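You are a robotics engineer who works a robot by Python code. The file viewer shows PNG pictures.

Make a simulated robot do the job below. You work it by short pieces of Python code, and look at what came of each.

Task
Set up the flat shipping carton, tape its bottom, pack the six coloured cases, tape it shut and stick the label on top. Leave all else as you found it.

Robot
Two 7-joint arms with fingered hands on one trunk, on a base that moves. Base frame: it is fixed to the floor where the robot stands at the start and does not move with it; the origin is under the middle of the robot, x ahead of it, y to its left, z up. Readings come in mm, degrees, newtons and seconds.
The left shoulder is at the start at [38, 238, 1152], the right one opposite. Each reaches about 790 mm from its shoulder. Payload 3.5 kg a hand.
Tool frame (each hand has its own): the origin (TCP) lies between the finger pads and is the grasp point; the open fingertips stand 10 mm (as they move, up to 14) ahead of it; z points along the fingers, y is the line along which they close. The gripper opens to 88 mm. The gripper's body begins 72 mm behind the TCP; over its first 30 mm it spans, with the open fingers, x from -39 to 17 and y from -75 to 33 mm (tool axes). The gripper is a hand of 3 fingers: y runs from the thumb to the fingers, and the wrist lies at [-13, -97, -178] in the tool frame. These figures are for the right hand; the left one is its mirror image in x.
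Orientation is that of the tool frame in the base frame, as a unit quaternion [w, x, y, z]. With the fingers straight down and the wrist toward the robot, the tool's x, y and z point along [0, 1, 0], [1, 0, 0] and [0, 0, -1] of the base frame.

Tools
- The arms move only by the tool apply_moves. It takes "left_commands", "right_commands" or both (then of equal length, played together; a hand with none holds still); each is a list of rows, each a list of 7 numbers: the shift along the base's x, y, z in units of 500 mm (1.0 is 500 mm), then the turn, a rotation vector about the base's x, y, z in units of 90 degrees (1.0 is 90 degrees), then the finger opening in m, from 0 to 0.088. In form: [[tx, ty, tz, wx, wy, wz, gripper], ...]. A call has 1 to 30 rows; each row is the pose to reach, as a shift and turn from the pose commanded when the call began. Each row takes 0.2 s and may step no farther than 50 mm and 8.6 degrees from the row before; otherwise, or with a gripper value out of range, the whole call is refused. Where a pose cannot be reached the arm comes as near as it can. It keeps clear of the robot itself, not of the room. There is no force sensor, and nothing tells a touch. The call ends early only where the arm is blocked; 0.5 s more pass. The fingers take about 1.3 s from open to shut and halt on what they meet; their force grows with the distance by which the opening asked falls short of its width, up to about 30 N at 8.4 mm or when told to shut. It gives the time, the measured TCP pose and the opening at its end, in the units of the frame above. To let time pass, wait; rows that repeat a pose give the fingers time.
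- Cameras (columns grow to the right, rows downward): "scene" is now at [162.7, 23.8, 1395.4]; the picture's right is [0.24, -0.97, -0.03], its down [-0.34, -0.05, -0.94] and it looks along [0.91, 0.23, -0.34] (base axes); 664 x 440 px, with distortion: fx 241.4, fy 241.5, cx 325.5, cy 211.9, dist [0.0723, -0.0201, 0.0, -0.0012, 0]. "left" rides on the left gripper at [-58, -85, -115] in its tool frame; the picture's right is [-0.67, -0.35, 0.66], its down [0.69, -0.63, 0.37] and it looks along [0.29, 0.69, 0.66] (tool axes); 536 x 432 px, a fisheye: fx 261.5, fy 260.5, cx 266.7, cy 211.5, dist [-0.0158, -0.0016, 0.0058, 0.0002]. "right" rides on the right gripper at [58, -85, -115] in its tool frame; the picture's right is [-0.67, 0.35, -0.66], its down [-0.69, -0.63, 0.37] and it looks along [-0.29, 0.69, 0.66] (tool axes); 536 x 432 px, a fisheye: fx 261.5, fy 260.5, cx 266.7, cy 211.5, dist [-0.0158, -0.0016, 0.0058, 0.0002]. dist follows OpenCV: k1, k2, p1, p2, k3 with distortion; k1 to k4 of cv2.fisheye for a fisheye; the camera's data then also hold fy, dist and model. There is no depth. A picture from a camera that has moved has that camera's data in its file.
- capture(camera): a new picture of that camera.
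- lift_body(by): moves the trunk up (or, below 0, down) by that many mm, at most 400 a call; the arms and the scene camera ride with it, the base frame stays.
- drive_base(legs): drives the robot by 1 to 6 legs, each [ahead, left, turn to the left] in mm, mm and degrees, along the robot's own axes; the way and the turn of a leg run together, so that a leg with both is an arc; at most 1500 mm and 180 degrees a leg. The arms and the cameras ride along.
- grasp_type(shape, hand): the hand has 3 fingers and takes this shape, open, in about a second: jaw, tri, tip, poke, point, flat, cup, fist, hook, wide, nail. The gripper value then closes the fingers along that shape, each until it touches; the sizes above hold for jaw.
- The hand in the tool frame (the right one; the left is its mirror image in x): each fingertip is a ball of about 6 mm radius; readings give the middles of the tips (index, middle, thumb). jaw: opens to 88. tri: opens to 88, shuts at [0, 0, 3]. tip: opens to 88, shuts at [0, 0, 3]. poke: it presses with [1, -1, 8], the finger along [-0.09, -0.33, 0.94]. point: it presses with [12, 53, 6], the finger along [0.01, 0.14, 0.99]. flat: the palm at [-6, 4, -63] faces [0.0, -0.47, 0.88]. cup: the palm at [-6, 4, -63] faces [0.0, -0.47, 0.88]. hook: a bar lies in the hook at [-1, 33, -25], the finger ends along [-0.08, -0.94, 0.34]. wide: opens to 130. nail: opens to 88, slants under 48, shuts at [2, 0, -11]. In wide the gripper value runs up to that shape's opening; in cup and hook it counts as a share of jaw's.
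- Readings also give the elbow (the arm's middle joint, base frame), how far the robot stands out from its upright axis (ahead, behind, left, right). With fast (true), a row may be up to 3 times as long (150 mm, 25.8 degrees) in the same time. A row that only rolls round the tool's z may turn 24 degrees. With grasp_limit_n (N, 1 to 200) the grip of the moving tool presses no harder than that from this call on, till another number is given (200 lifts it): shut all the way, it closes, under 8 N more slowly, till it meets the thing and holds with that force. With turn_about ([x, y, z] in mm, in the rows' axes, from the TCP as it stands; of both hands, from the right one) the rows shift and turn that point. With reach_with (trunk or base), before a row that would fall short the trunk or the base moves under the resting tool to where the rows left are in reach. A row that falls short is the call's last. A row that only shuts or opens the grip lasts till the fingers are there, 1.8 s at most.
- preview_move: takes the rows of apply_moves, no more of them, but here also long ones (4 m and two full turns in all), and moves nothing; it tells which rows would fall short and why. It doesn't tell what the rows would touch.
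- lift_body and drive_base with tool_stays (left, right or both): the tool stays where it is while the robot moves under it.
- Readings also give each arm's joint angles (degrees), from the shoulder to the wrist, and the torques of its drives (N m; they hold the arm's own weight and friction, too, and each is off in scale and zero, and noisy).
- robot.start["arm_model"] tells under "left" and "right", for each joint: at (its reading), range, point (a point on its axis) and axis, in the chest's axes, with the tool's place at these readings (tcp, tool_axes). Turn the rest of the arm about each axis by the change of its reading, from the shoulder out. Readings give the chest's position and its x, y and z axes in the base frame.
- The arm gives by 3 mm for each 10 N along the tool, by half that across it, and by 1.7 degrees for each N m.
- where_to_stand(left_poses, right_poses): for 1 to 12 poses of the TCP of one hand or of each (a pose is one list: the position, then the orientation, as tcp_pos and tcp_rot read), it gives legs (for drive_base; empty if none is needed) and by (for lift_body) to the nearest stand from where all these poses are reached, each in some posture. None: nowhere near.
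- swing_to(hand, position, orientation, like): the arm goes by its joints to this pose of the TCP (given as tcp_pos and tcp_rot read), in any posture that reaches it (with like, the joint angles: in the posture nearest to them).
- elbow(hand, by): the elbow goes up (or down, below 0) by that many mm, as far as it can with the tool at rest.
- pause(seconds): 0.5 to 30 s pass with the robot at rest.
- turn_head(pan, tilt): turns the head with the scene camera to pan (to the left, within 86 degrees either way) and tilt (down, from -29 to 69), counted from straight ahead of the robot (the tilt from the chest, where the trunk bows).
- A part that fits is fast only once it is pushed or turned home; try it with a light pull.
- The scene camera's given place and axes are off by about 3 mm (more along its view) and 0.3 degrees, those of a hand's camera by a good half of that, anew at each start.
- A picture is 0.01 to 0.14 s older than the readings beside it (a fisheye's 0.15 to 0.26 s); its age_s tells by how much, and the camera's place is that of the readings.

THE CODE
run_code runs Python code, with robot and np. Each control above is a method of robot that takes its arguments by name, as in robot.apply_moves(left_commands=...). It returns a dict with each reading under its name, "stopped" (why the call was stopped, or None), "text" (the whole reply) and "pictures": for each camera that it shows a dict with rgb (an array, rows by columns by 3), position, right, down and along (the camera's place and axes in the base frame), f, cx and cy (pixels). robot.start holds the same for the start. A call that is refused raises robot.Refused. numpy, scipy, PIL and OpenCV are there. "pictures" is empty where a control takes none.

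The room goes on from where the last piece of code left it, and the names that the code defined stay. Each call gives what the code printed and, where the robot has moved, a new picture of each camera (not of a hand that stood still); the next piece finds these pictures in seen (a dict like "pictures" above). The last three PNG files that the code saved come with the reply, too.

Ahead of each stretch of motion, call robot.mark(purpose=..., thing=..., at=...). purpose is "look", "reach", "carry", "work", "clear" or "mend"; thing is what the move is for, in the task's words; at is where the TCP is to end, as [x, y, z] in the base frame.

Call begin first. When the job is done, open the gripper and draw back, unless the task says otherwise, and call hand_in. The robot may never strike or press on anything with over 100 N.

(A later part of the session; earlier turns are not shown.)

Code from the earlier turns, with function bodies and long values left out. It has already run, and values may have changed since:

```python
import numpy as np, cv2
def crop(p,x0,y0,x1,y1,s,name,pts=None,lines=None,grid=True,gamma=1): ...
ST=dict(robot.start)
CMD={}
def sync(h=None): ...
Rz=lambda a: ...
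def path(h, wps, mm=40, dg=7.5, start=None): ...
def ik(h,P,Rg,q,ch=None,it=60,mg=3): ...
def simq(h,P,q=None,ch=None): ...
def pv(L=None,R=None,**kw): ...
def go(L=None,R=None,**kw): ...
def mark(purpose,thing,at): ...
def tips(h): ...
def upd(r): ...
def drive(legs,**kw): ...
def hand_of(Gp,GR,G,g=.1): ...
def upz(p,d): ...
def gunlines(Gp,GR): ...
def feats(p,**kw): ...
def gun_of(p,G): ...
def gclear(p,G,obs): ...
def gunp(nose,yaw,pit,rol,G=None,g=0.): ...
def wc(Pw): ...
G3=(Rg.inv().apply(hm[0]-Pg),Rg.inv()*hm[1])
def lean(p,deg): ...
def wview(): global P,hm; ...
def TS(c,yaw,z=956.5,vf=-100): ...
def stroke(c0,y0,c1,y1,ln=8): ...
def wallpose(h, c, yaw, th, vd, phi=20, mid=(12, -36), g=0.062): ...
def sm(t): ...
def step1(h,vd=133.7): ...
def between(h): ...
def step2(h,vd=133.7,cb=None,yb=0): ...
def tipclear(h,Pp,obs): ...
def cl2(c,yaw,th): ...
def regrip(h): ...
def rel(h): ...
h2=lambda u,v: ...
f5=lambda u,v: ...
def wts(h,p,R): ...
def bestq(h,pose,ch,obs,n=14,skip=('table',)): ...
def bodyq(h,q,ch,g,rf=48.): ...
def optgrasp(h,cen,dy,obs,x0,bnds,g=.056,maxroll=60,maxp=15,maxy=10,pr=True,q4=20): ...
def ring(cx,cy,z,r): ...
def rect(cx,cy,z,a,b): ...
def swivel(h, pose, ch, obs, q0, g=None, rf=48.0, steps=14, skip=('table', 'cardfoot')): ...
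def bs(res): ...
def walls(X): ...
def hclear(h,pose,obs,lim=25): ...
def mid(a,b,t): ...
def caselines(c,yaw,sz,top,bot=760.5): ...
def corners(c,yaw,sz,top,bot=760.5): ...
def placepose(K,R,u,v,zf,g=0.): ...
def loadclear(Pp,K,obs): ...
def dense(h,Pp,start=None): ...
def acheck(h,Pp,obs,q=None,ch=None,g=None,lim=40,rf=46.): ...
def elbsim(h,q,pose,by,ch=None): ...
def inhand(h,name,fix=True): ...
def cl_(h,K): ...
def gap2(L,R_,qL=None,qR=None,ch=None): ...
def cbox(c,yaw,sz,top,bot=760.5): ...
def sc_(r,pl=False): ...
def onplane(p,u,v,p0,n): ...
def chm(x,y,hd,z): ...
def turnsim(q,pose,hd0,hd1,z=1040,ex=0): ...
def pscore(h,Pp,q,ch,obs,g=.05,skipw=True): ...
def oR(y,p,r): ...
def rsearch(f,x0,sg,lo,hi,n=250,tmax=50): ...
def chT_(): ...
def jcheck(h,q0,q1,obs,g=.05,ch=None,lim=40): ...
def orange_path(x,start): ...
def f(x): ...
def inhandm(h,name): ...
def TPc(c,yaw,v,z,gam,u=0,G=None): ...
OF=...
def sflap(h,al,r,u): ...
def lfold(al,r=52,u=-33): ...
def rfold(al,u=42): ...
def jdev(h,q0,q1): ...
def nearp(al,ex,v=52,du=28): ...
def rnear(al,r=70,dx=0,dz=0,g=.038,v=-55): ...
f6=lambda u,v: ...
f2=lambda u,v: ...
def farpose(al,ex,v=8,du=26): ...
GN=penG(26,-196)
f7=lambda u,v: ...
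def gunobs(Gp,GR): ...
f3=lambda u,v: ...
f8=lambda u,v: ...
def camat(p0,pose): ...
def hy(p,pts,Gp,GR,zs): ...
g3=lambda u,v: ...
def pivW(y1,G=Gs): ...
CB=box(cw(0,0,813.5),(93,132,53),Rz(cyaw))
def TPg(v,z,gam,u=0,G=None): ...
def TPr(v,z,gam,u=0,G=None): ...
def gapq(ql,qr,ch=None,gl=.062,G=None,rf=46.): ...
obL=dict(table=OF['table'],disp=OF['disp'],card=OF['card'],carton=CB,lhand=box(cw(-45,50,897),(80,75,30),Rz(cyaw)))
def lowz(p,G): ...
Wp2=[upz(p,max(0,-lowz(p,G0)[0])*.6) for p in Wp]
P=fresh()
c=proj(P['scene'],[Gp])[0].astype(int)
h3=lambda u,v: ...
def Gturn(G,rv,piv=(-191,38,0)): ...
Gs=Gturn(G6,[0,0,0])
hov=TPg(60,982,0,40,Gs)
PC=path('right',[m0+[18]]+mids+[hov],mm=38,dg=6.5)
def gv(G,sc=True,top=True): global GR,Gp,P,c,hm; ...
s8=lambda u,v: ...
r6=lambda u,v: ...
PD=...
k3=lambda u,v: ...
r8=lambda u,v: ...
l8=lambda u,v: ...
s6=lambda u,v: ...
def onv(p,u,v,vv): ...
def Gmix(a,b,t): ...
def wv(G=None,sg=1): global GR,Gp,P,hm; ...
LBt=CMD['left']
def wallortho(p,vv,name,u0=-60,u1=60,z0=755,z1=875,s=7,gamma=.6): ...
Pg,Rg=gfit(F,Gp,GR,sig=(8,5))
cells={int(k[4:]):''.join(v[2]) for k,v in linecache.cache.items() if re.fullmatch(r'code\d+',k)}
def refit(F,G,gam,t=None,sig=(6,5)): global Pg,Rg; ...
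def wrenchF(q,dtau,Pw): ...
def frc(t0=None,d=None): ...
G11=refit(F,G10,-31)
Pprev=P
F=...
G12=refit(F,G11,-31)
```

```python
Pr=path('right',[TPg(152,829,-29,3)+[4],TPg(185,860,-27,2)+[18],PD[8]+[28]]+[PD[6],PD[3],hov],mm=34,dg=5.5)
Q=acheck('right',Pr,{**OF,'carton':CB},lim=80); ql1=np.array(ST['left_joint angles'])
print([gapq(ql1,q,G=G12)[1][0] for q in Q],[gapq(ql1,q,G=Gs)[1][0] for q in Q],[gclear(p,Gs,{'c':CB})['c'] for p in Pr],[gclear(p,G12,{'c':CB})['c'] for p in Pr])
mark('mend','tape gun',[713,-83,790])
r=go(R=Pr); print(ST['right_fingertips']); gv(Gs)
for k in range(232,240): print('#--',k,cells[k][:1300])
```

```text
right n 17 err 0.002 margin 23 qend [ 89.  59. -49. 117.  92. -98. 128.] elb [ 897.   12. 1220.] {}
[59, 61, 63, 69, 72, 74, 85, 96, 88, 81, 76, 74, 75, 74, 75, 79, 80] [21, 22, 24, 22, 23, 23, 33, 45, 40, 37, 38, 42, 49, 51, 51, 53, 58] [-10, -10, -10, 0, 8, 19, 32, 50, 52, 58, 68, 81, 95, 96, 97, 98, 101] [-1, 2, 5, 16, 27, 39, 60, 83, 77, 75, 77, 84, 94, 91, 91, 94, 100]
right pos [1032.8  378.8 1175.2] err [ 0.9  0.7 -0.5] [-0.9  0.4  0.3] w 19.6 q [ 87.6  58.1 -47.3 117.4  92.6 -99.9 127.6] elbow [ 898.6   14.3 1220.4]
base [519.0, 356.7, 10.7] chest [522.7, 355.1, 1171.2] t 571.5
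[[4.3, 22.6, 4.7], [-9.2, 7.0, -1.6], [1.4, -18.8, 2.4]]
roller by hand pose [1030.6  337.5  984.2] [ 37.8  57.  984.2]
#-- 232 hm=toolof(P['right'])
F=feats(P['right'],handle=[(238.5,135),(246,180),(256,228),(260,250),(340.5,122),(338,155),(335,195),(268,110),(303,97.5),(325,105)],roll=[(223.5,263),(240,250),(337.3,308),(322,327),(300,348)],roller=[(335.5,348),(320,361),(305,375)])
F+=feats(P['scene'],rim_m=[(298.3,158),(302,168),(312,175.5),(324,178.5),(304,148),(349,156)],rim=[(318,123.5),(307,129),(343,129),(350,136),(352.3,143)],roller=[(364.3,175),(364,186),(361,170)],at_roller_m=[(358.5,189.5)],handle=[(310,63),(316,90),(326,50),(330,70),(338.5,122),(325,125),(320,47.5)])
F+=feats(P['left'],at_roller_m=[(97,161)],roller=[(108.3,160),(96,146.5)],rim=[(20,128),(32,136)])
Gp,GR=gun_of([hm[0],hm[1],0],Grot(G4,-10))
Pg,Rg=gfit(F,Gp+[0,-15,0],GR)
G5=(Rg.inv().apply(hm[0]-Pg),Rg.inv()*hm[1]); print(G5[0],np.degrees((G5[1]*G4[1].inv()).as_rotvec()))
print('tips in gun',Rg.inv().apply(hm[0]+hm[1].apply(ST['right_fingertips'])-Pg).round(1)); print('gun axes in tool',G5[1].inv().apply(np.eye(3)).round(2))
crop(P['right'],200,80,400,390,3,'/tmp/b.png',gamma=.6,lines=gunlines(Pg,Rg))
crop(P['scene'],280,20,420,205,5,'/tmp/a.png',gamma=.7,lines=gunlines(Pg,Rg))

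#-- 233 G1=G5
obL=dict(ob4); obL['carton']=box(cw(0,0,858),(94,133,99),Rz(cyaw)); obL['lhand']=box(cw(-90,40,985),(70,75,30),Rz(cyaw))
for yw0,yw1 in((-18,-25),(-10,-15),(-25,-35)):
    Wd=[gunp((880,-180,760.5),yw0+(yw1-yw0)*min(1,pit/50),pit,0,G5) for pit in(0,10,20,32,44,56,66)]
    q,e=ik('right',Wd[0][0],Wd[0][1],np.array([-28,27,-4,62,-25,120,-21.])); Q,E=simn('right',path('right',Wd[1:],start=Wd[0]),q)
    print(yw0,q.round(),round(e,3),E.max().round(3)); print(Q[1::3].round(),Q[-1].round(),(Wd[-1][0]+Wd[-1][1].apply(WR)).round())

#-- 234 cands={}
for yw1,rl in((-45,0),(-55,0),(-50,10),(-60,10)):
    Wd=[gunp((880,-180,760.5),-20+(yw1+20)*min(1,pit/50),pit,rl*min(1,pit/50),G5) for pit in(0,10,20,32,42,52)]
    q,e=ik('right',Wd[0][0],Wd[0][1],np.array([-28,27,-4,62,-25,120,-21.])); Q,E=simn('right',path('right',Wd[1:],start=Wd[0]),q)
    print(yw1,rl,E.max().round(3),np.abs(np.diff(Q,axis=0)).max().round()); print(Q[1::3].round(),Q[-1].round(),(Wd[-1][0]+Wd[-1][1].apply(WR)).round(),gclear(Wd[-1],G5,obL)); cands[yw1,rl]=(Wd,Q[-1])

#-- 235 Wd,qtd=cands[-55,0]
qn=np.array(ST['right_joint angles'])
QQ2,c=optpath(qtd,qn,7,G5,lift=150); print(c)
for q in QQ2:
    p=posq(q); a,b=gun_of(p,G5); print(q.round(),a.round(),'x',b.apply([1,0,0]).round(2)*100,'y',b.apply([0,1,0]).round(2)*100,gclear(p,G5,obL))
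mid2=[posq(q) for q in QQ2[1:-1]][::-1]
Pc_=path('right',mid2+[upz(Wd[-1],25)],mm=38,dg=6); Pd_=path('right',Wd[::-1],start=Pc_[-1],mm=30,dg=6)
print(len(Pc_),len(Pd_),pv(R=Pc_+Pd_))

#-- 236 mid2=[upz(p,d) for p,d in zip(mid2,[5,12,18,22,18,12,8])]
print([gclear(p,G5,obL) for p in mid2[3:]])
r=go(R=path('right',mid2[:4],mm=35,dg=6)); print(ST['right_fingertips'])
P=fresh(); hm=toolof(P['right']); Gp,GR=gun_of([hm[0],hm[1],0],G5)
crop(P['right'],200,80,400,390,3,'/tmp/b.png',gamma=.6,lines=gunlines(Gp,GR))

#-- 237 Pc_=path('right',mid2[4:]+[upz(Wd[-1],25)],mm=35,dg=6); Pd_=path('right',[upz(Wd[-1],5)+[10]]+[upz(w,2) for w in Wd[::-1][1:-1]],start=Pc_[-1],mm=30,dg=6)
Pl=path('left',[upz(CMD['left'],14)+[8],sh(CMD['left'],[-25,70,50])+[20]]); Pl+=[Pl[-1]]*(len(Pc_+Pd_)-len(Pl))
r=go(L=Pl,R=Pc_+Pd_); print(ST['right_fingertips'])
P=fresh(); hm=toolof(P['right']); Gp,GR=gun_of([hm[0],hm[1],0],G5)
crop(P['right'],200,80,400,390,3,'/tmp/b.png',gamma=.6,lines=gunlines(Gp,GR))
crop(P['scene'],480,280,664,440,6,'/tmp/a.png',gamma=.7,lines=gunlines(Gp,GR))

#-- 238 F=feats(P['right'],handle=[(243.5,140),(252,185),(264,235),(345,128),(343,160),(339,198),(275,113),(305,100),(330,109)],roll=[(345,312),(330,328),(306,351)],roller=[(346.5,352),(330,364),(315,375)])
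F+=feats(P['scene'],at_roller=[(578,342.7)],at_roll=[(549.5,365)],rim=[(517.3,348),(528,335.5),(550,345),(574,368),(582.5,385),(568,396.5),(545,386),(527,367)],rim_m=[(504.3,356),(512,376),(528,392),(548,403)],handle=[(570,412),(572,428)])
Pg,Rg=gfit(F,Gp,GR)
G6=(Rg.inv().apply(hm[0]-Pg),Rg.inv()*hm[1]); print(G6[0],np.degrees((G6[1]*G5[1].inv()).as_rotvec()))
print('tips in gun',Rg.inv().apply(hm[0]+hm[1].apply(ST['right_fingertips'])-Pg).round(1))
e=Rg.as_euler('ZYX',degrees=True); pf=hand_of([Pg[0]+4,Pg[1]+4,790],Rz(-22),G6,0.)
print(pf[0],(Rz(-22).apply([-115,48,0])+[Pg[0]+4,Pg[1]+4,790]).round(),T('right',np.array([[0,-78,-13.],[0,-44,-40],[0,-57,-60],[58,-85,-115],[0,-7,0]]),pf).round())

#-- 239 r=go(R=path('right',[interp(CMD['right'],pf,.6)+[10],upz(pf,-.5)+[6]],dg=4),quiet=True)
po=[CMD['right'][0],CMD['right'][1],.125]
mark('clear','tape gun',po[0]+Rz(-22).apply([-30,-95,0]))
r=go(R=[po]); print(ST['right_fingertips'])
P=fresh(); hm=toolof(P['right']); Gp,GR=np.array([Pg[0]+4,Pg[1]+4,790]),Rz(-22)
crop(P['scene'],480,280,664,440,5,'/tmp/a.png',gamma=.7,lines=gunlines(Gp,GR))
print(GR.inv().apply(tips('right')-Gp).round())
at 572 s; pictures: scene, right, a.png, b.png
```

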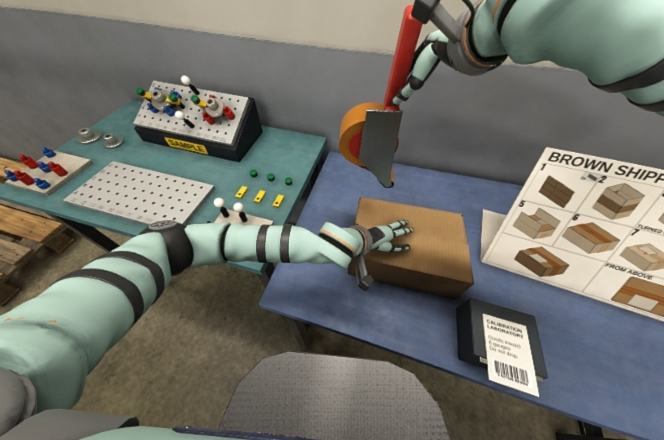

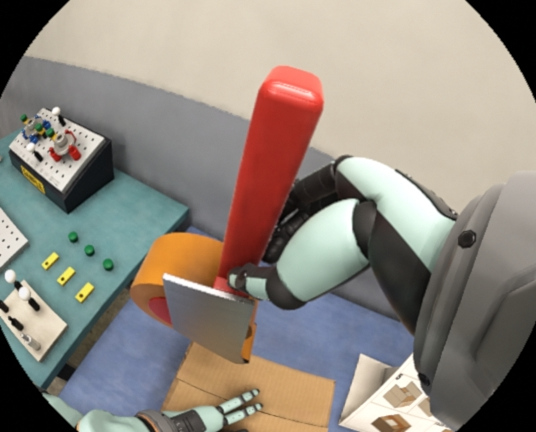

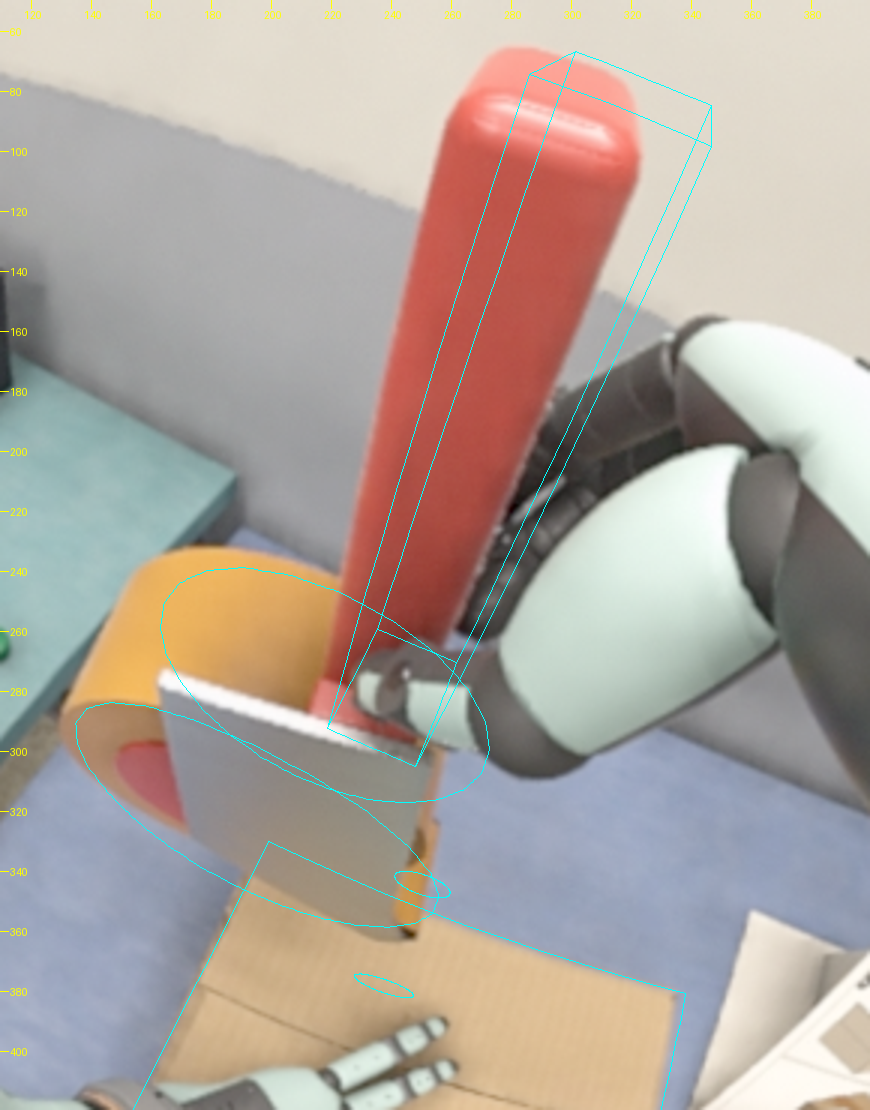

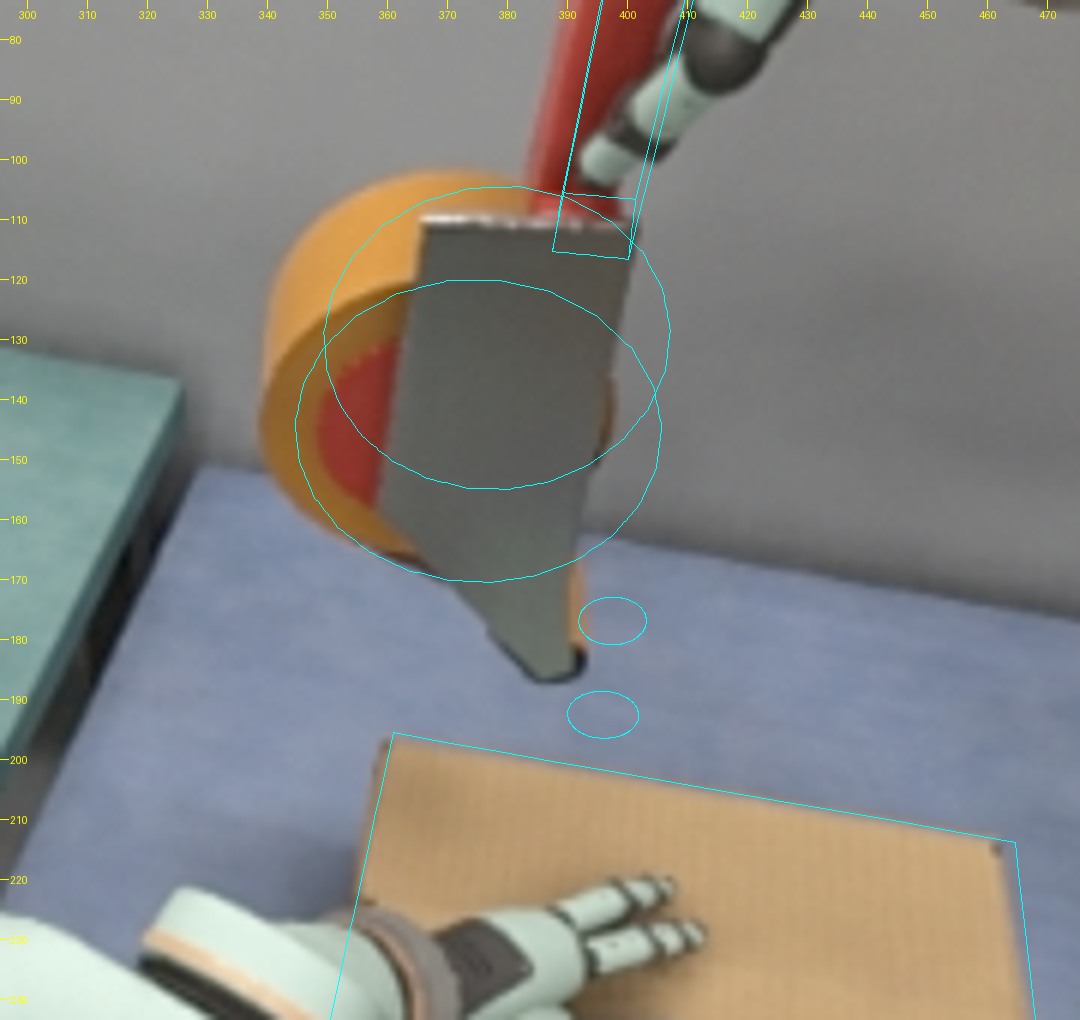

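```python
x0,y0=max(0,c[0]-100),max(0,c[1]-110); s6=lambda u,v:(x0+u/6-.5,y0+v/6-.5)
F=feats(P['right'],handle=[k3(447,130),k3(405,290),k3(360,480),k3(325,675),k3(638,190),k3(590,295),k3(530,440),k3(450,625),k3(520,47),k3(605,68)],roll=[k3(205,546),k3(150,565),k3(95,640),k3(300,560)],rim_m=[k3(60,725),k3(90,770),k3(170,828),k3(100,700)],roller=[k3(437,835),k3(428,885),k3(418,930)])
F+=feats(P['scene'],rim=[s6(440,168),s6(330,205),s6(278,280)],rim_m=[s6(258,420),s6(290,505),s6(380,555)],handle=[s6(565,10),s6(527,195)],at_roller_m=[s6(553,657)])
G13=refit(F,Gs,0,sig=(10,8))
def layW(G,y0=-24,y1=-38,nose=(875,-196)): return [gunp((nose[0],nose[1],760.5),y0+(y1-y0)*min(1,pit/50),pit,-14*min(1,pit/50),G) for pit in(0,10,20,32,44,56)]
b=ST['robot x, y, heading']
for hd in(10.7,5,0):
    ch=chm(b[0],b[1],hd,1171)
    for y0,y1,nose in((-24,-38,(875,-196)),(-24,-45,(880,-170)),(-30,-50,(870,-170))):
        W=layW(G13,y0,y1,nose); q,e=ik('right',W[0][0],W[0][1],np.array([-28,29,-5,66,-15,116,-24.]),ch); Q,E=simq('right',path('right',W[1:],start=W[0],dg=5),q,ch)
        print(hd,y0,y1,q.round(),round(e,3),E.max().round(3),Q[:,0].min().round(),Q[:,3].max().round(),Q[-1].round())
```

```text
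roller [1056.6  351.3  985.1] euler zyx [ 7.1 84.7 -3.3]
[('rhandle', 0.2), ('rhandle', -0.1), ('rhandle', -0.7), ('rhandle', -2.9), ('rhandle', -0.6), ('rhandle', -0.7), ('rhandle', 0.0), ('rhandle', 1.1), ('rhandle', -1.0), ('rhandle', -0.2), ('rroll', 0.0), ('rroll', -1.6), ('rroll', -0.3), ('rroll', 0.5), ('rrim-', -1.3), ('rrim-', -0.9), ('rrim-', 1.4), ('rrim-', 0.5), ('rroller', 2.0), ('rroller', 2.5), ('rroller', 2.2), ('srim', 1.2), ('srim', 4.5), ('srim', 4.3), ('srim-', 5.5), ('srim-', 4.1), ('srim-', 2.6), ('shandle', -1.7), ('shandle', -0.1), ('s@roller-', 10.0)]
[-193.7   29.3   -2.9] [11.4 -0.2  2. ]
roller in carton [ 64.1  70.3 985.1] rot vs ideal (gun axes) [-9.1 -5.3  0.1]
tips in gun [[-191.5, 30.8, 20.5], [-190.8, 19.3, 2.2], [-192.2, 35.4, -20.9]]
10.7 -24 -38 [-30.  24.  -1.  54. -21. 140. -26.] 0.001 0.001 -63.0 137.0 [-63. 126. -36. 137.  73. 133. -34.]
10.7 -24 -45 [-32.  22.  -3.  59. -20. 136. -28.] 0.0 0.593 -63.0 141.0 [-63. 129. -13. 141.  85. 134. -35.]
10.7 -30 -50 [-33.  18.  -2.  64. -17. 130. -30.] 0.0 0.103 -63.0 141.0 [-63. 106. -17. 141.  89. 118. -46.]
5 -24 -38 [-27.  26.  -4.  57. -19. 133. -23.] 0.0 0.001 -63.0 139.0 [-46.  13.  41. 139.  68. -31.  14.]
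5 -24 -45 [-28.  24.  -5.  61. -18. 129. -24.] 0.0 0.062 -63.0 141.0 [-63.  61.  14. 141. 114.  53. -56.]
5 -30 -50 [-30.  20.  -5.  66. -15. 125. -27.] 0.0 0.098 -63.0 141.0 [-63.  90.   0. 141. 102.  90. -50.]
0 -24 -38 [-24.  27.  -6.  58. -17. 128. -20.] 0.0 0.0 -63.0 137.0 [-63.  58.  23. 137. 123.  30. -52.]
0 -24 -45 [-25.  25.  -7.  63. -17. 124. -21.] 0.0 0.049 -63.0 141.0 [-63. 103.   3. 141. 105.  90. -45.]
0 -30 -50 [-27.  21.  -7.  67. -14. 120. -25.] 0.0 0.095 -63.0 141.0 [-63. 112.   1. 141. 107. 100. -43.]
at 572 s; pictures: b.png
```

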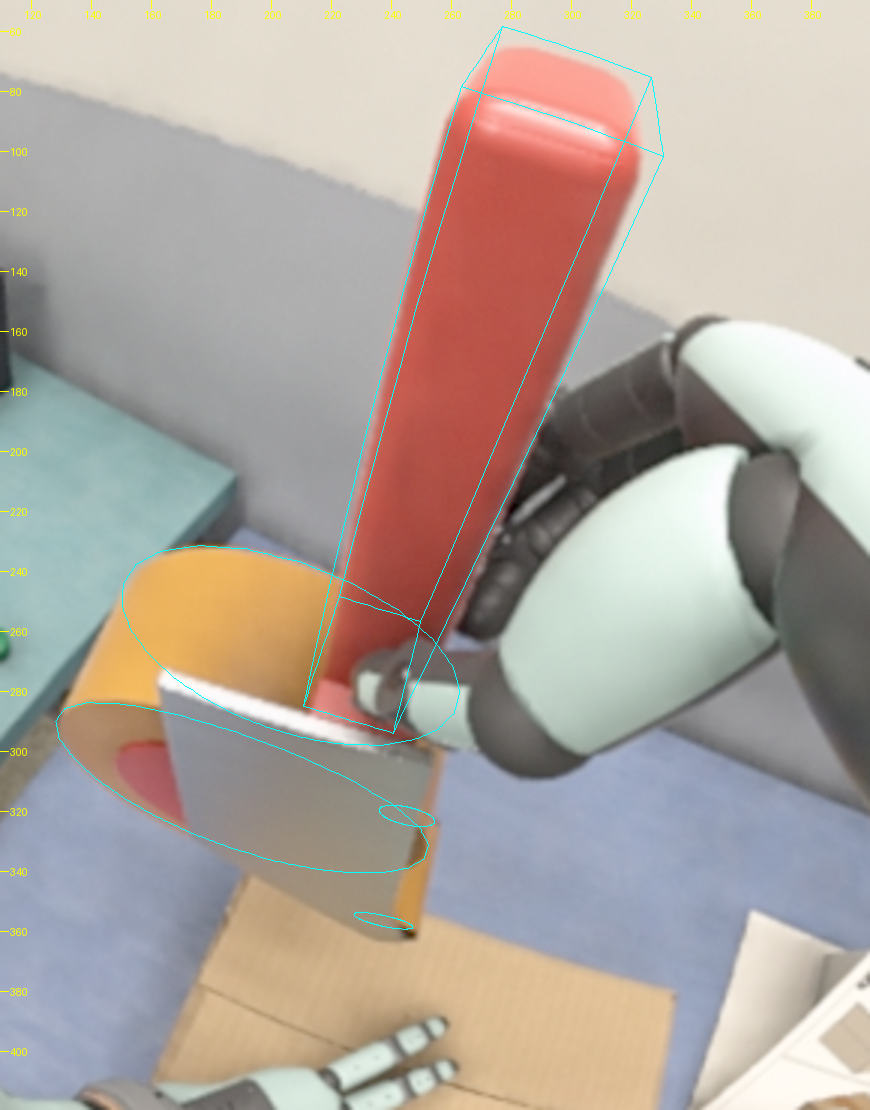

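```python
def fake(Pp,dh,dx=0,dy=0):
    b=ST['robot x, y, heading']; c_=np.array([b[0],b[1],0.]); R=Rz(-dh); return [[c_+R.apply(np.array(p[0])-c_-[dx,dy,0]),R*p[1],p[2]] for p in Pp]
pgz=hand_of([876,-196,790.5],Rz(-24.5),GN,0.)
back=PC[::-1][1:]+path('right',Wp2[::-1]+[pgz],start=PC[0],mm=30,dg=6)
G3s=(G3[0]+[3,0,0],G3[1])
wallp=path('right',[TPg(150,968,-8,22,G3s),TPg(190,895,-25,2,G3s),TPg(165,830,-34,0,G3s),TPg(150,818,-36,0,G3s),TPg(139,818,-36,0,G3s),TPg(139,850,-36,0,G3s)])
for dh in(-4,-6,-8,-11):
    Lf=fake([LBt],dh)
    print(dh,'back:',pv(L=Lf*len(back),R=fake(back,dh))[:230].split('\n')[0]); print('    wall:',pv(L=Lf*len(wallp),R=fake(wallp,dh))[:230].split('\n')[0])
```

```text
-4 back: every row is in reach
    wall: every row is in reach
-6 back: every row is in reach
    wall: every row is in reach
-8 back: every row is in reach
    wall: every row is in reach
-11 back: every row is in reach
    wall: right hand would fall short: row 11, 12 (row 11: the arm would meet the robot's body; short by 28.0 mm and 3.0 degrees; another posture of the arm reaches the last pose; with reach_with the robot looks for a place from which the r
at 572 s; pictures: scene
```

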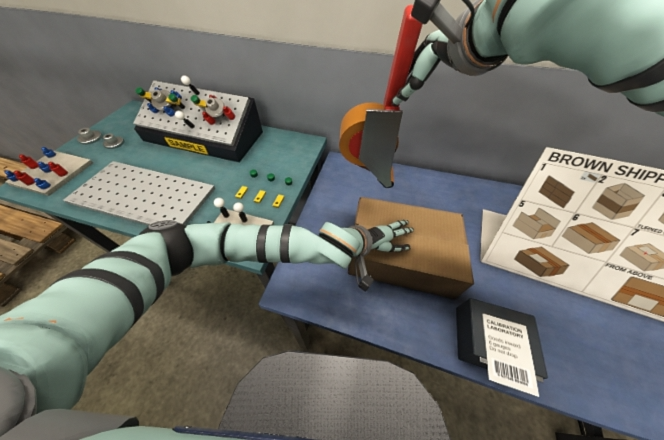

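```python
for dh in(0,-3,-6):
    Lf=fake([LBt],dh); full=back+back[::-1][1:]
    print(dh,'back:',pv(L=Lf*len(back),R=fake(back,dh))[:330].split('\n')[0]); print('    both:',pv(L=Lf*len(full),R=fake(full,dh))[:330].split('\n')[0])
    b=ST['robot x, y, heading']; ch=chm(b[0],b[1],b[2]+dh,1171); q,e=ik('right',hov[0],hov[1],ST['right_joint angles'],ch); Q,E=simq('right',back,q,ch); print(Q[::4].round(),Q[-1].round(),E.max().round(3))
```

```text
0 back: right hand would fall short: row 23, 26, 27, 28, 29, 30 (row 23: the arm would meet the robot's body; short by 6.0 mm and 2.0 degrees; another posture of the arm reaches the last pose; with reach_with the robot looks for a place from which the rows are in reach)
    both: right hand would fall short: row 12, 14, 15, 16, 17, 18 (row 12: the arm would meet the robot's body; short by 7.0 mm and 2.0 degrees; another posture of the arm reaches the last pose; with reach_with the robot looks for a place from which the rows are in reach)
[[  81.   65.  -42.  123.   90.  -94.  122.]
 [  47.   90.  -18.  131.   86.  -58.   93.]
 [ -11.   83.   31.  136.   85.  -42.   67.]
 [ -57.   74.   52.  141.   80.  -10.   41.]
 [ -62.   50.   44.  140.  110.   -8.  -10.]
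 [ -63.   30.   45.  137.  108.  -16.  -20.]
 [ -53.   10.   44.  132.  118.  -30.  -44.]
 [ -41.  -12.   52.  121.  146.  -60.  -78.]
 [  -2.  -20.   97.   98.  161. -113.  -62.]] [   2.  -19.   97.   79.  161. -115.  -73.] 0.353
-3 back: every row is in reach
    both: right hand would fall short: row 29, 30 (row 29: joint 2, 5 at its end (1 is at the shoulder); short by 38.0 mm and 6.0 degrees; another posture of the arm reaches the last pose; with reach_with the robot looks for a place from which the rows are in reach)
[[  82.   60.  -43.  120.   89.  -93.  120.]
 [  52.   82.  -21.  129.   86.  -64.   92.]
 [  -5.   90.   22.  135.   81.  -34.   70.]
 [ -30.   64.   40.  141.   88.  -34.   41.]
 [ -56.   53.   42.  140.   89.   -9.   12.]
 [ -62.   37.   42.  138.   98.  -11.  -10.]
 [ -52.   16.   40.  133.  114.  -26.  -42.]
 [ -41.   -9.   48.  121.  144.  -58.  -79.]
 [  -7.  -20.   86.   98.  161. -109.  -67.]] [  14.  -17.  117.   73.  161. -137.  -58.] 0.4
-6 back: every row is in reach
    both: right hand would fall short: row 29, 30 (row 29: joint 2, 5 at its end (1 is at the shoulder); short by 43.0 mm and 7.0 degrees; another posture of the arm reaches the last pose; with reach_with the robot looks for a place from which the rows are in reach)
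[[  84.   56.  -44.  117.   88.  -93.  118.]
 [  57.   75.  -24.  126.   86.  -67.   91.]
 [  11.   89.    7.  133.   81.  -36.   70.]
 [ -25.   69.   34.  140.   84.  -31.   44.]
 [ -43.   48.   39.  140.   87.  -25.   19.]
 [ -54.   36.   42.  138.   87.  -20.    2.]
 [ -51.   21.   36.  133.  110.  -21.  -39.]
 [ -40.   -6.   45.  122.  141.  -55.  -79.]
 [ -14.  -19.   73.  100.  161. -100.  -76.]] [  14.  -17.  113.   74.  161. -137.  -58.] 0.384
at 572 s; pictures: scene
```

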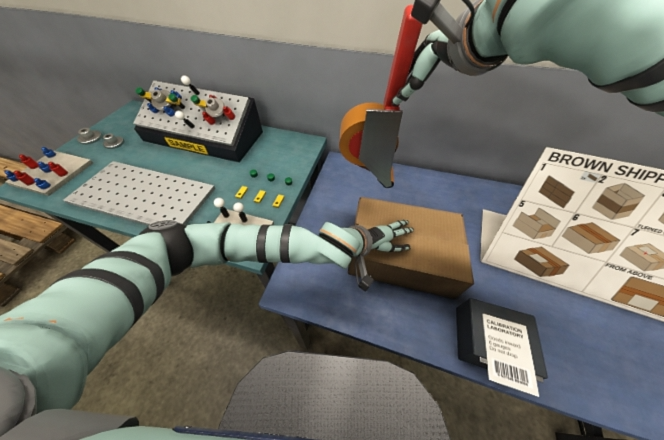

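```python
for dh in(-7,-8,-9,-10,-11):
    Lf=fake([LBt],dh); full=back+back[::-1][1:]
    print(dh,'back:',pv(L=Lf*len(back),R=fake(back,dh))[:130].split('\n')[0],'| both:',pv(L=Lf*len(full),R=fake(full,dh))[:130].split('\n')[0],'| wall:',pv(L=Lf*len(wallp),R=fake(wallp,dh))[:130].split('\n')[0])
```

```text
-7 back: every row is in reach | both: right hand would fall short: row 30 (row 30: joint 2 at its end (1 is at the shoulder); short by 28.0 mm and 3.0 degrees; another  | wall: every row is in reach
-8 back: every row is in reach | both: every row is in reach | wall: every row is in reach
-9 back: every row is in reach | both: every row is in reach | wall: every row is in reach
-10 back: every row is in reach | both: every row is in reach | wall: right hand would fall short: row 11 (row 11: the arm would meet the robot's body; short by 8.0 mm and 1.0 degrees; another posture
-11 back: every row is in reach | both: every row is in reach | wall: right hand would fall short: row 11, 12 (row 11: the arm would meet the robot's body; short by 28.0 mm and 3.0 degrees; another po
at 572 s; pictures: scene
```

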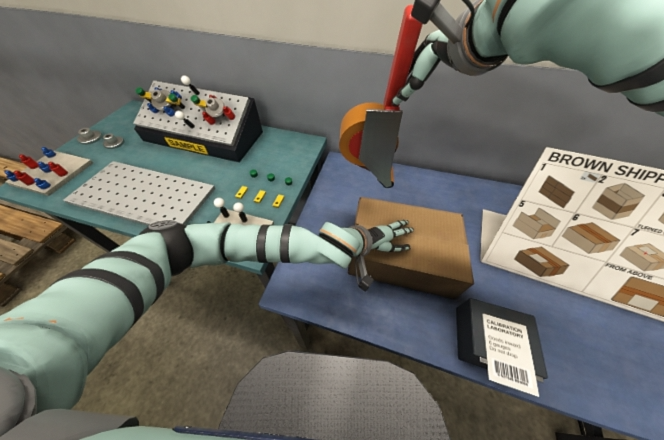

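```python
r=drive([[0,0,-8.2]],tool_stays='both'); sync(); print(wc(tips('left')).round(1))
print(robot.preview_move(left_commands=[[0,0,0,0,0,0,.062]])['text'],tips('left').round(1).tolist())
Pb1=back[:17]
print([min(gclear(p,G,obL)[k] for p in back[:22] for G in(G13,Gturn(G13,[0,-8,9]))) for k in obL])
Pl=path('left',[LBt],mm=2.5); Pl+=[LBt]*(len(Pb1)-len(Pl))
print(pv(R=back))
r=upd(robot.turn_head(pan=-45,tilt=58))
r=go(Pl,Pb1); print(ST['right_fingertips'],wc(tips('left')).round(1)); gv(G13)
```

```text
left pos [955.5 329.8 833.8] err [ 0.6 -1.2  4.9] [-1.  -0.7  0. ] w 43.8 q [ 53.   33.5 -71.  111.4  27.9 -63.   74.7] elbow [785.8 710.1 998.6]
right pos [1032.3  378.6 1175.2] err [ 0.4  0.5 -0.5] [-0.1  0.3  0.3] w 19.4 q [ 91.2  46.9 -49.1 109.8  89.6 -96.8 122.1] elbow [ 874.1   17.5 1212.6]
base [513.4, 353.6, 2.5] chest [522.8, 354.3, 1169.5] t 573.9
took 2.4
[[  6.3  -5.  870.7]
 [ 27.8   7.  867.6]
 [-44.9   2.2 873.2]]
every row is in reach
left fingertips at the last pose, as now bent (base frame): [[1000.0, 275.0, 871.0], [1022.0, 288.0, 868.0], [950.0, 281.0, 873.0]] [[1000.5, 274.8, 870.7], [1021.7, 287.3, 867.6], [949.1, 280.8, 873.2]]
[35, 42, 38, 51, 40]
every row is in reach
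right fingertips at the last pose, as now bent (base frame): [[716.0, -76.0, 812.0], [711.0, -89.0, 797.0], [715.0, -80.0, 772.0]]
left pos [954.4 330.8 833.9] err [-0.5 -0.2  5. ] [-1.  -0.6  0. ] w 38.8 q [ 52.8  33.5 -71.  110.7  27.7 -62.3  74.3] elbow [786.5 707.2 997.3]
right pos [ 880.4   -0.5 1026.2] err [-0.4 -1.8 -0.7] [-0.2  0.4  0.2] w 19.4 q [-37.2  50.1  36.3 139.1  82.7 -27.6  24.5] elbow [ 424.8 -120.  1040.5]
base [513.5, 353.6, 2.5] chest [521.8, 353.5, 1171.0] t 579.6
[[4.3, 22.6, 4.7], [-8.9, 7.2, -1.6], [-0.4, -18.3, 2.0]] [[  4.4  -3.1 870.8]
 [ 26.5   7.6 869.6]
 [-45.7   2.7 873.3]]
roller by hand pose [996.2 -29.7 872. ] [  -4.8 -309.3  872. ]
at 580 s; pictures: scene, right, left, a.png, b.png
```

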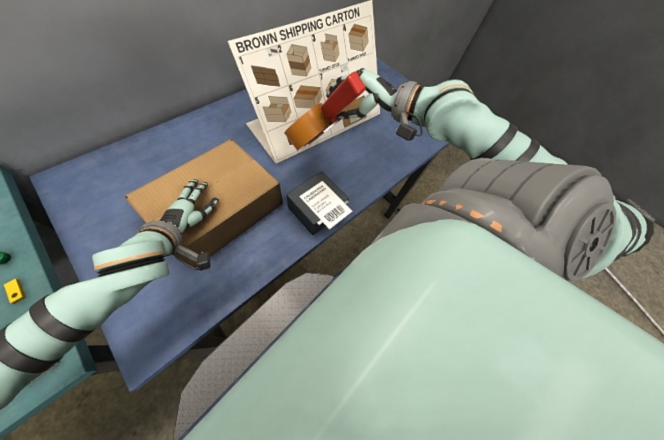

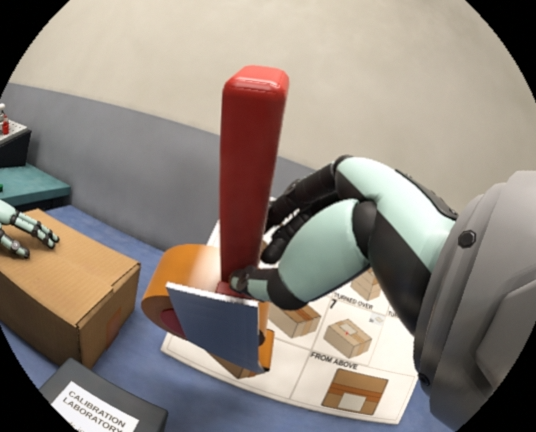

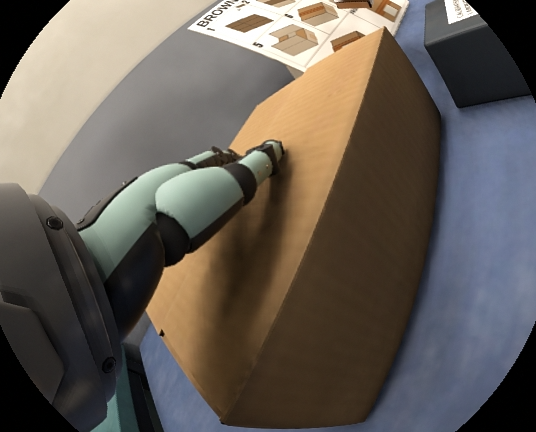

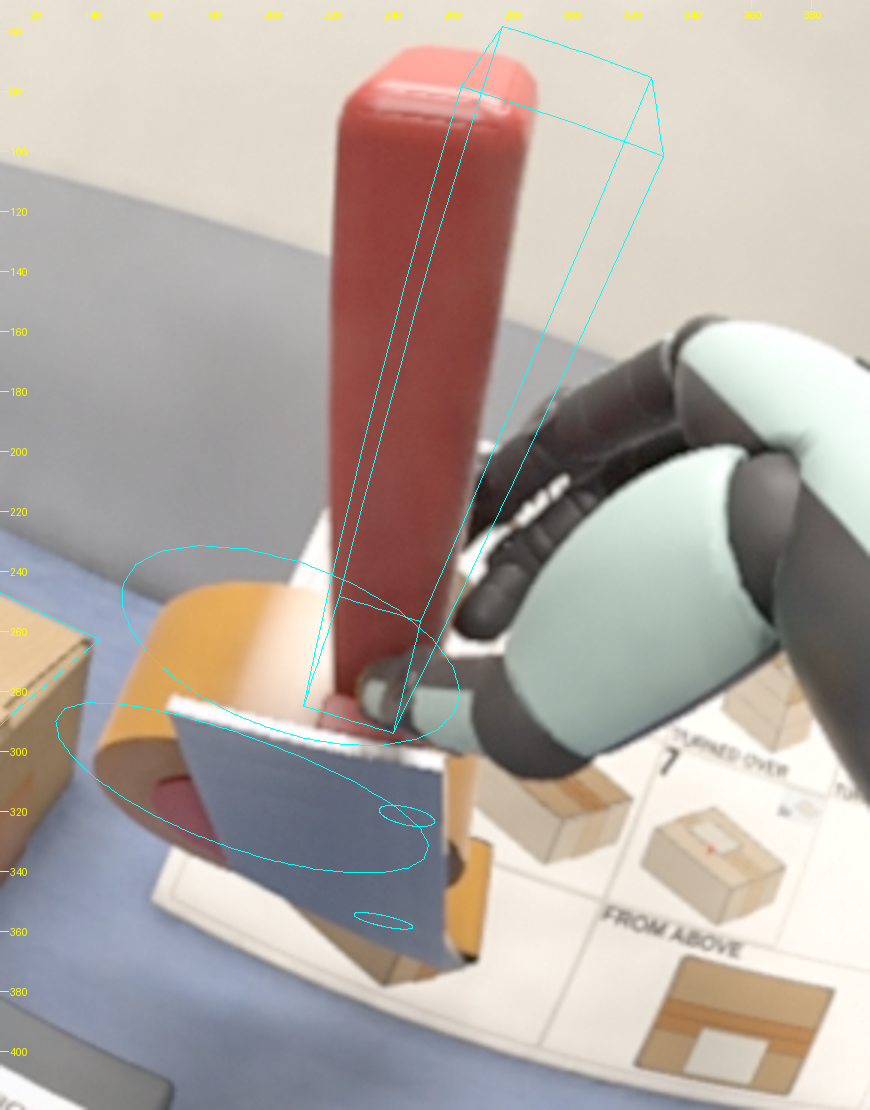

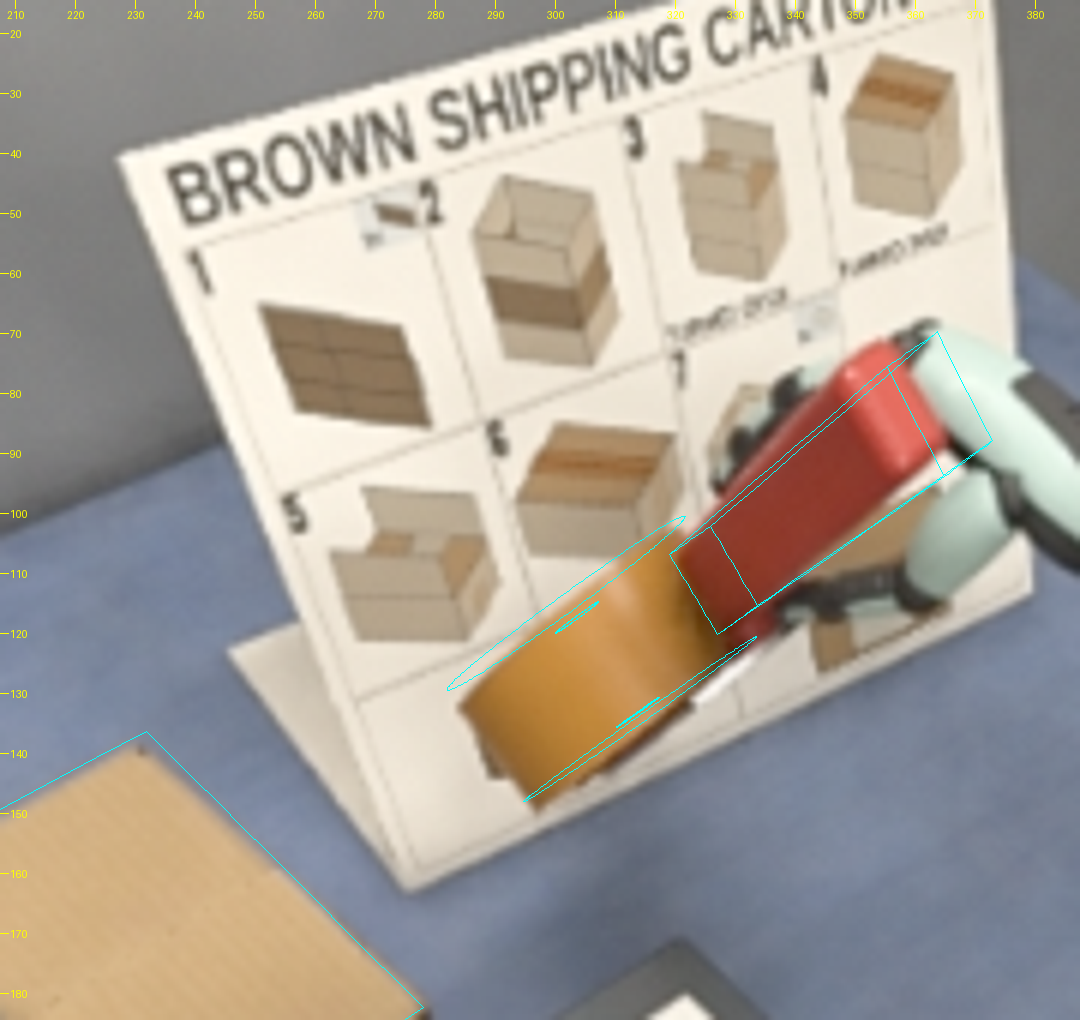

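```python
x0,y0=max(0,c[0]-100),max(0,c[1]-110); s6=lambda u,v:(x0+u/6-.5,y0+v/6-.5)
F=feats(P['right'],handle=[k3(338,130),k3(330,300),k3(330,480),k3(336,680),k3(533,140),k3(505,300),k3(475,470),k3(447,620),k3(430,45),k3(505,58)],roll=[k3(230,582),k3(180,592),k3(125,670),k3(310,592)],rim_m=[k3(94,760),k3(120,805),k3(200,855),k3(135,738)],roller=[k3(492,850),k3(486,900),k3(478,955)])
F+=feats(P['scene'],roll=[s6(470,725),s6(520,790)],rim=[s6(560,625),s6(640,555)],rim_m=[s6(620,760)],handle=[s6(725,490),s6(835,375),s6(800,575),s6(920,480)])
G14=refit(F,Gturn(G13,[0,0,9]),0,sig=(10,8))
def Glay(t): return Gturn(G14,[0,0,-t*(np.degrees((G14[1]*GN[1].inv()).as_rotvec())[2]-2)])
NS=(876,-192)
Wl=[gunp((NS[0],NS[1],760.5),-24.5+(-36+24.5)*min(1,pit/56),pit,rl,Glay(1-pit/56)) for pit,rl in((56,-20),(44,-17),(32,-13),(20,-9),(10,-5),(4,-2))]
Pl_=path('right',[back[18],back[20],upz(Wl[0],28),upz(Wl[0],3)+[10]]+[upz(w,1) for w in Wl[1:]],mm=30,dg=6)
print(len(Pl_),pv(R=Pl_)); Q=acheck('right',Pl_,OF,lim=50); print(Q[::3].round())
print([gclear(p,G14,{k:OF[k] for k in('disp','card')}) for p in Pl_[:12:2]],[lowz(p,G14)[0] for p in Pl_])
```

```text
roller [995.9 -54.9 875.1] euler zyx [-13.1  54.9 -19. ]
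[('rhandle', 0.5), ('rhandle', 0.3), ('rhandle', -0.5), ('rhandle', -1.9), ('rhandle', 0.0), ('rhandle', 0.4), ('rhandle', 1.0), ('rhandle', 1.5), ('rhandle', 0.2), ('rhandle', -0.1), ('rroll', -0.3), ('rroll', 0.0), ('rroll', 1.4), ('rroll', -1.3), ('rrim-', 1.0), ('rrim-', -0.6), ('rrim-', 0.7), ('rrim-', 1.1), ('rroller', 1.8), ('rroller', 1.0), ('rroller', 6.1), ('sroll', 7.4), ('sroll', 8.1), ('srim', -1.7), ('srim', -1.5), ('srim-', 2.6), ('shandle', 1.4), ('shandle', 1.7), ('shandle', 2.0), ('shandle', 2.2)]
[-196.3   29.4   -5.9] [15.7 -1.4  9.7]
roller in carton [  -5.7 -334.5  875.1] rot vs ideal (gun axes) [ -4.4 -33.6 -10.1]
tips in gun [[-195.0, 29.3, 17.6], [-192.4, 19.6, -1.1], [-194.4, 35.2, -23.3]]
23 every row is in reach
right fingertips at the last pose, as now bent (base frame): [[712.0, -82.0, 820.0], [708.0, -91.0, 802.0], [713.0, -78.0, 780.0]]
right n 23 err 0.299 margin 3 qend [  10.  -20.   98.   76.  161. -117.  -61.] elb [576. 192. 875.] {'table': (-5, 'thumb', 22)}
[[ -40.   46.   37.  139.   80.  -27.   22.]
 [ -49.   38.   40.  138.   78.  -23.   12.]
 [ -55.   32.   38.  136.   85.  -15.    5.]
 [ -54.   32.   33.  133.   92.  -10.   -7.]
 [ -43.    1.   40.  129.  127.  -37.  -52.]
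 [ -35.  -12.   47.  117.  148.  -59.  -73.]
 [ -18.  -19.   65.  100.  161.  -89.  -71.]
 [   9.  -20.   98.   79.  161. -117.  -59.]]
[{'disp': 49, 'card': 42}, {'disp': 51, 'card': 58}, {'disp': 67, 'card': 77}, {'disp': 73, 'card': 92}, {'disp': 68, 'card': 84}, {'disp': 64, 'card': 83}] [np.float64(79.7), np.float64(70.7), np.float64(64.2), np.float64(58.4), np.float64(48.1), np.float64(38.0), np.float64(28.0), np.float64(19.7), np.float64(11.3), np.float64(3.0), np.float64(2.1), np.float64(2.1), np.float64(3.0), np.float64(2.7), np.float64(3.2), np.float64(4.4), np.float64(4.0), np.float64(4.1), np.float64(4.8), np.float64(3.9), np.float64(3.7), np.float64(2.9), np.float64(2.2)]
at 580 s; pictures: scene, b.png
```

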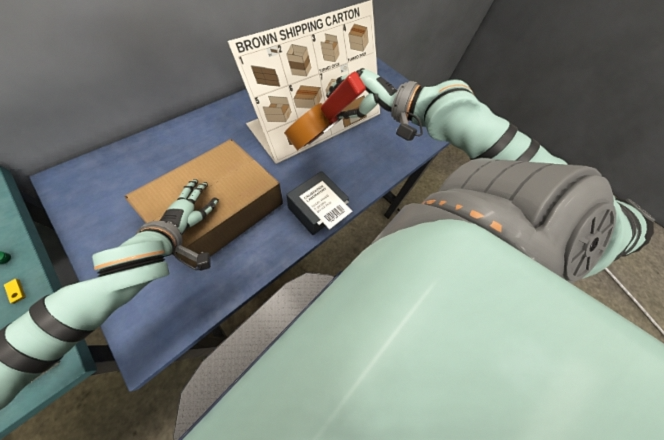

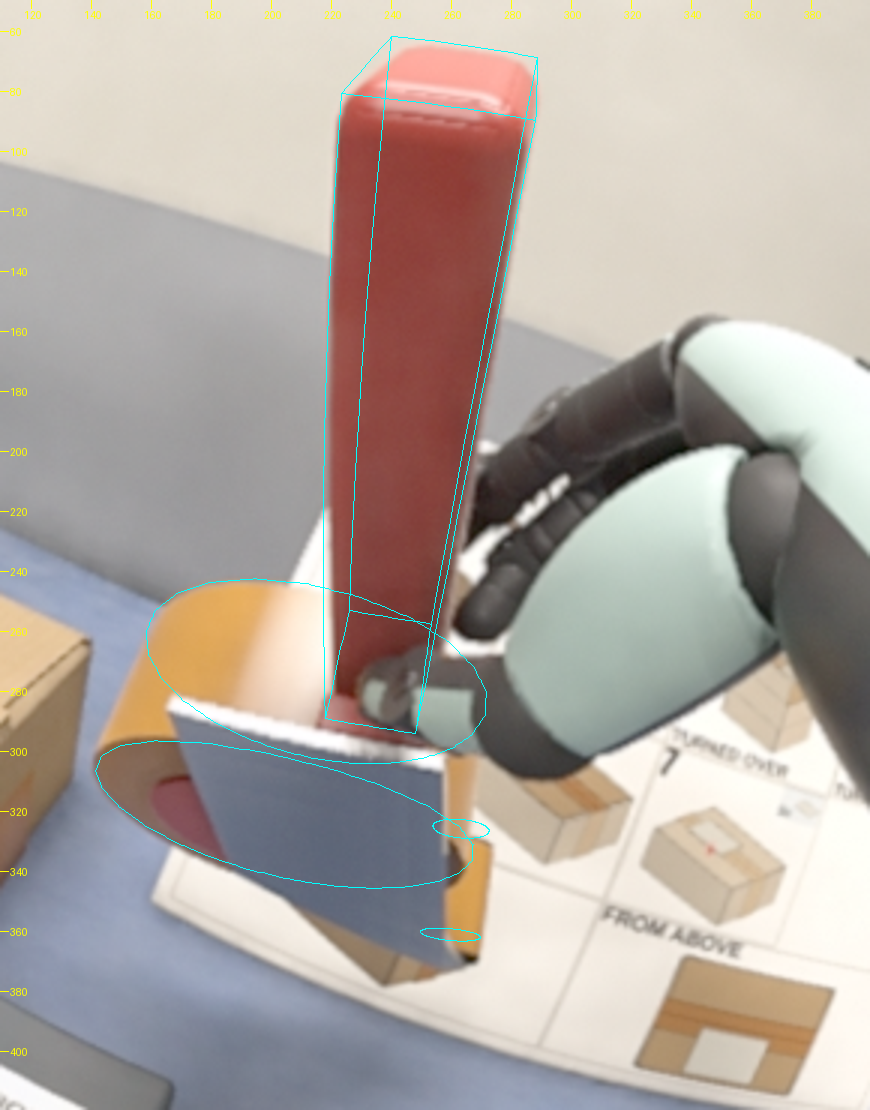

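```python
G14=Gturn(G14,[-2,-2.5,0])
Wl=[gunp((NS[0],NS[1],760.5),-24.5+(-36+24.5)*min(1,pit/56),pit,rl,Glay(1-pit/56)) for pit,rl in((56,-24),(44,-22),(32,-18),(20,-12),(10,-6),(4,-2))]
Pl_=path('right',[back[18],back[20],upz(Wl[0],28),upz(Wl[0],1)+[10]],mm=30,dg=6)
Pm_=path('right',Wl[1:],start=Pl_[-1],mm=30,dg=6)
print(pv(R=Pl_+Pm_))
r=go(R=Pl_); print(ST['right_fingertips']); gv(G14,top=False)
```

```text
every row is in reach
right fingertips at the last pose, as now bent (base frame): [[711.0, -81.0, 819.0], [708.0, -91.0, 802.0], [713.0, -79.0, 779.0]]
right pos [789.8 -99.3 938.1] err [-0.3  0.2 -0.9] [ 0.1 -0.2 -0.1] w 18.8 q [-49.   24.8  38.7 130.9 111.3 -26.5 -24.6] elbow [ 332.4  -12.6 1013.2]
base [513.4, 353.6, 2.5] chest [520.9, 352.1, 1168.1] t 582.7
[[6.7, 21.6, 3.2], [-9.6, 8.7, 0.1], [-2.5, -18.1, 2.5]]
roller by hand pose [ 874.3 -192.6  786.1] [-130.4 -469.4  786.1]
at 583 s; pictures: scene, right, left, a.png, b.png
```

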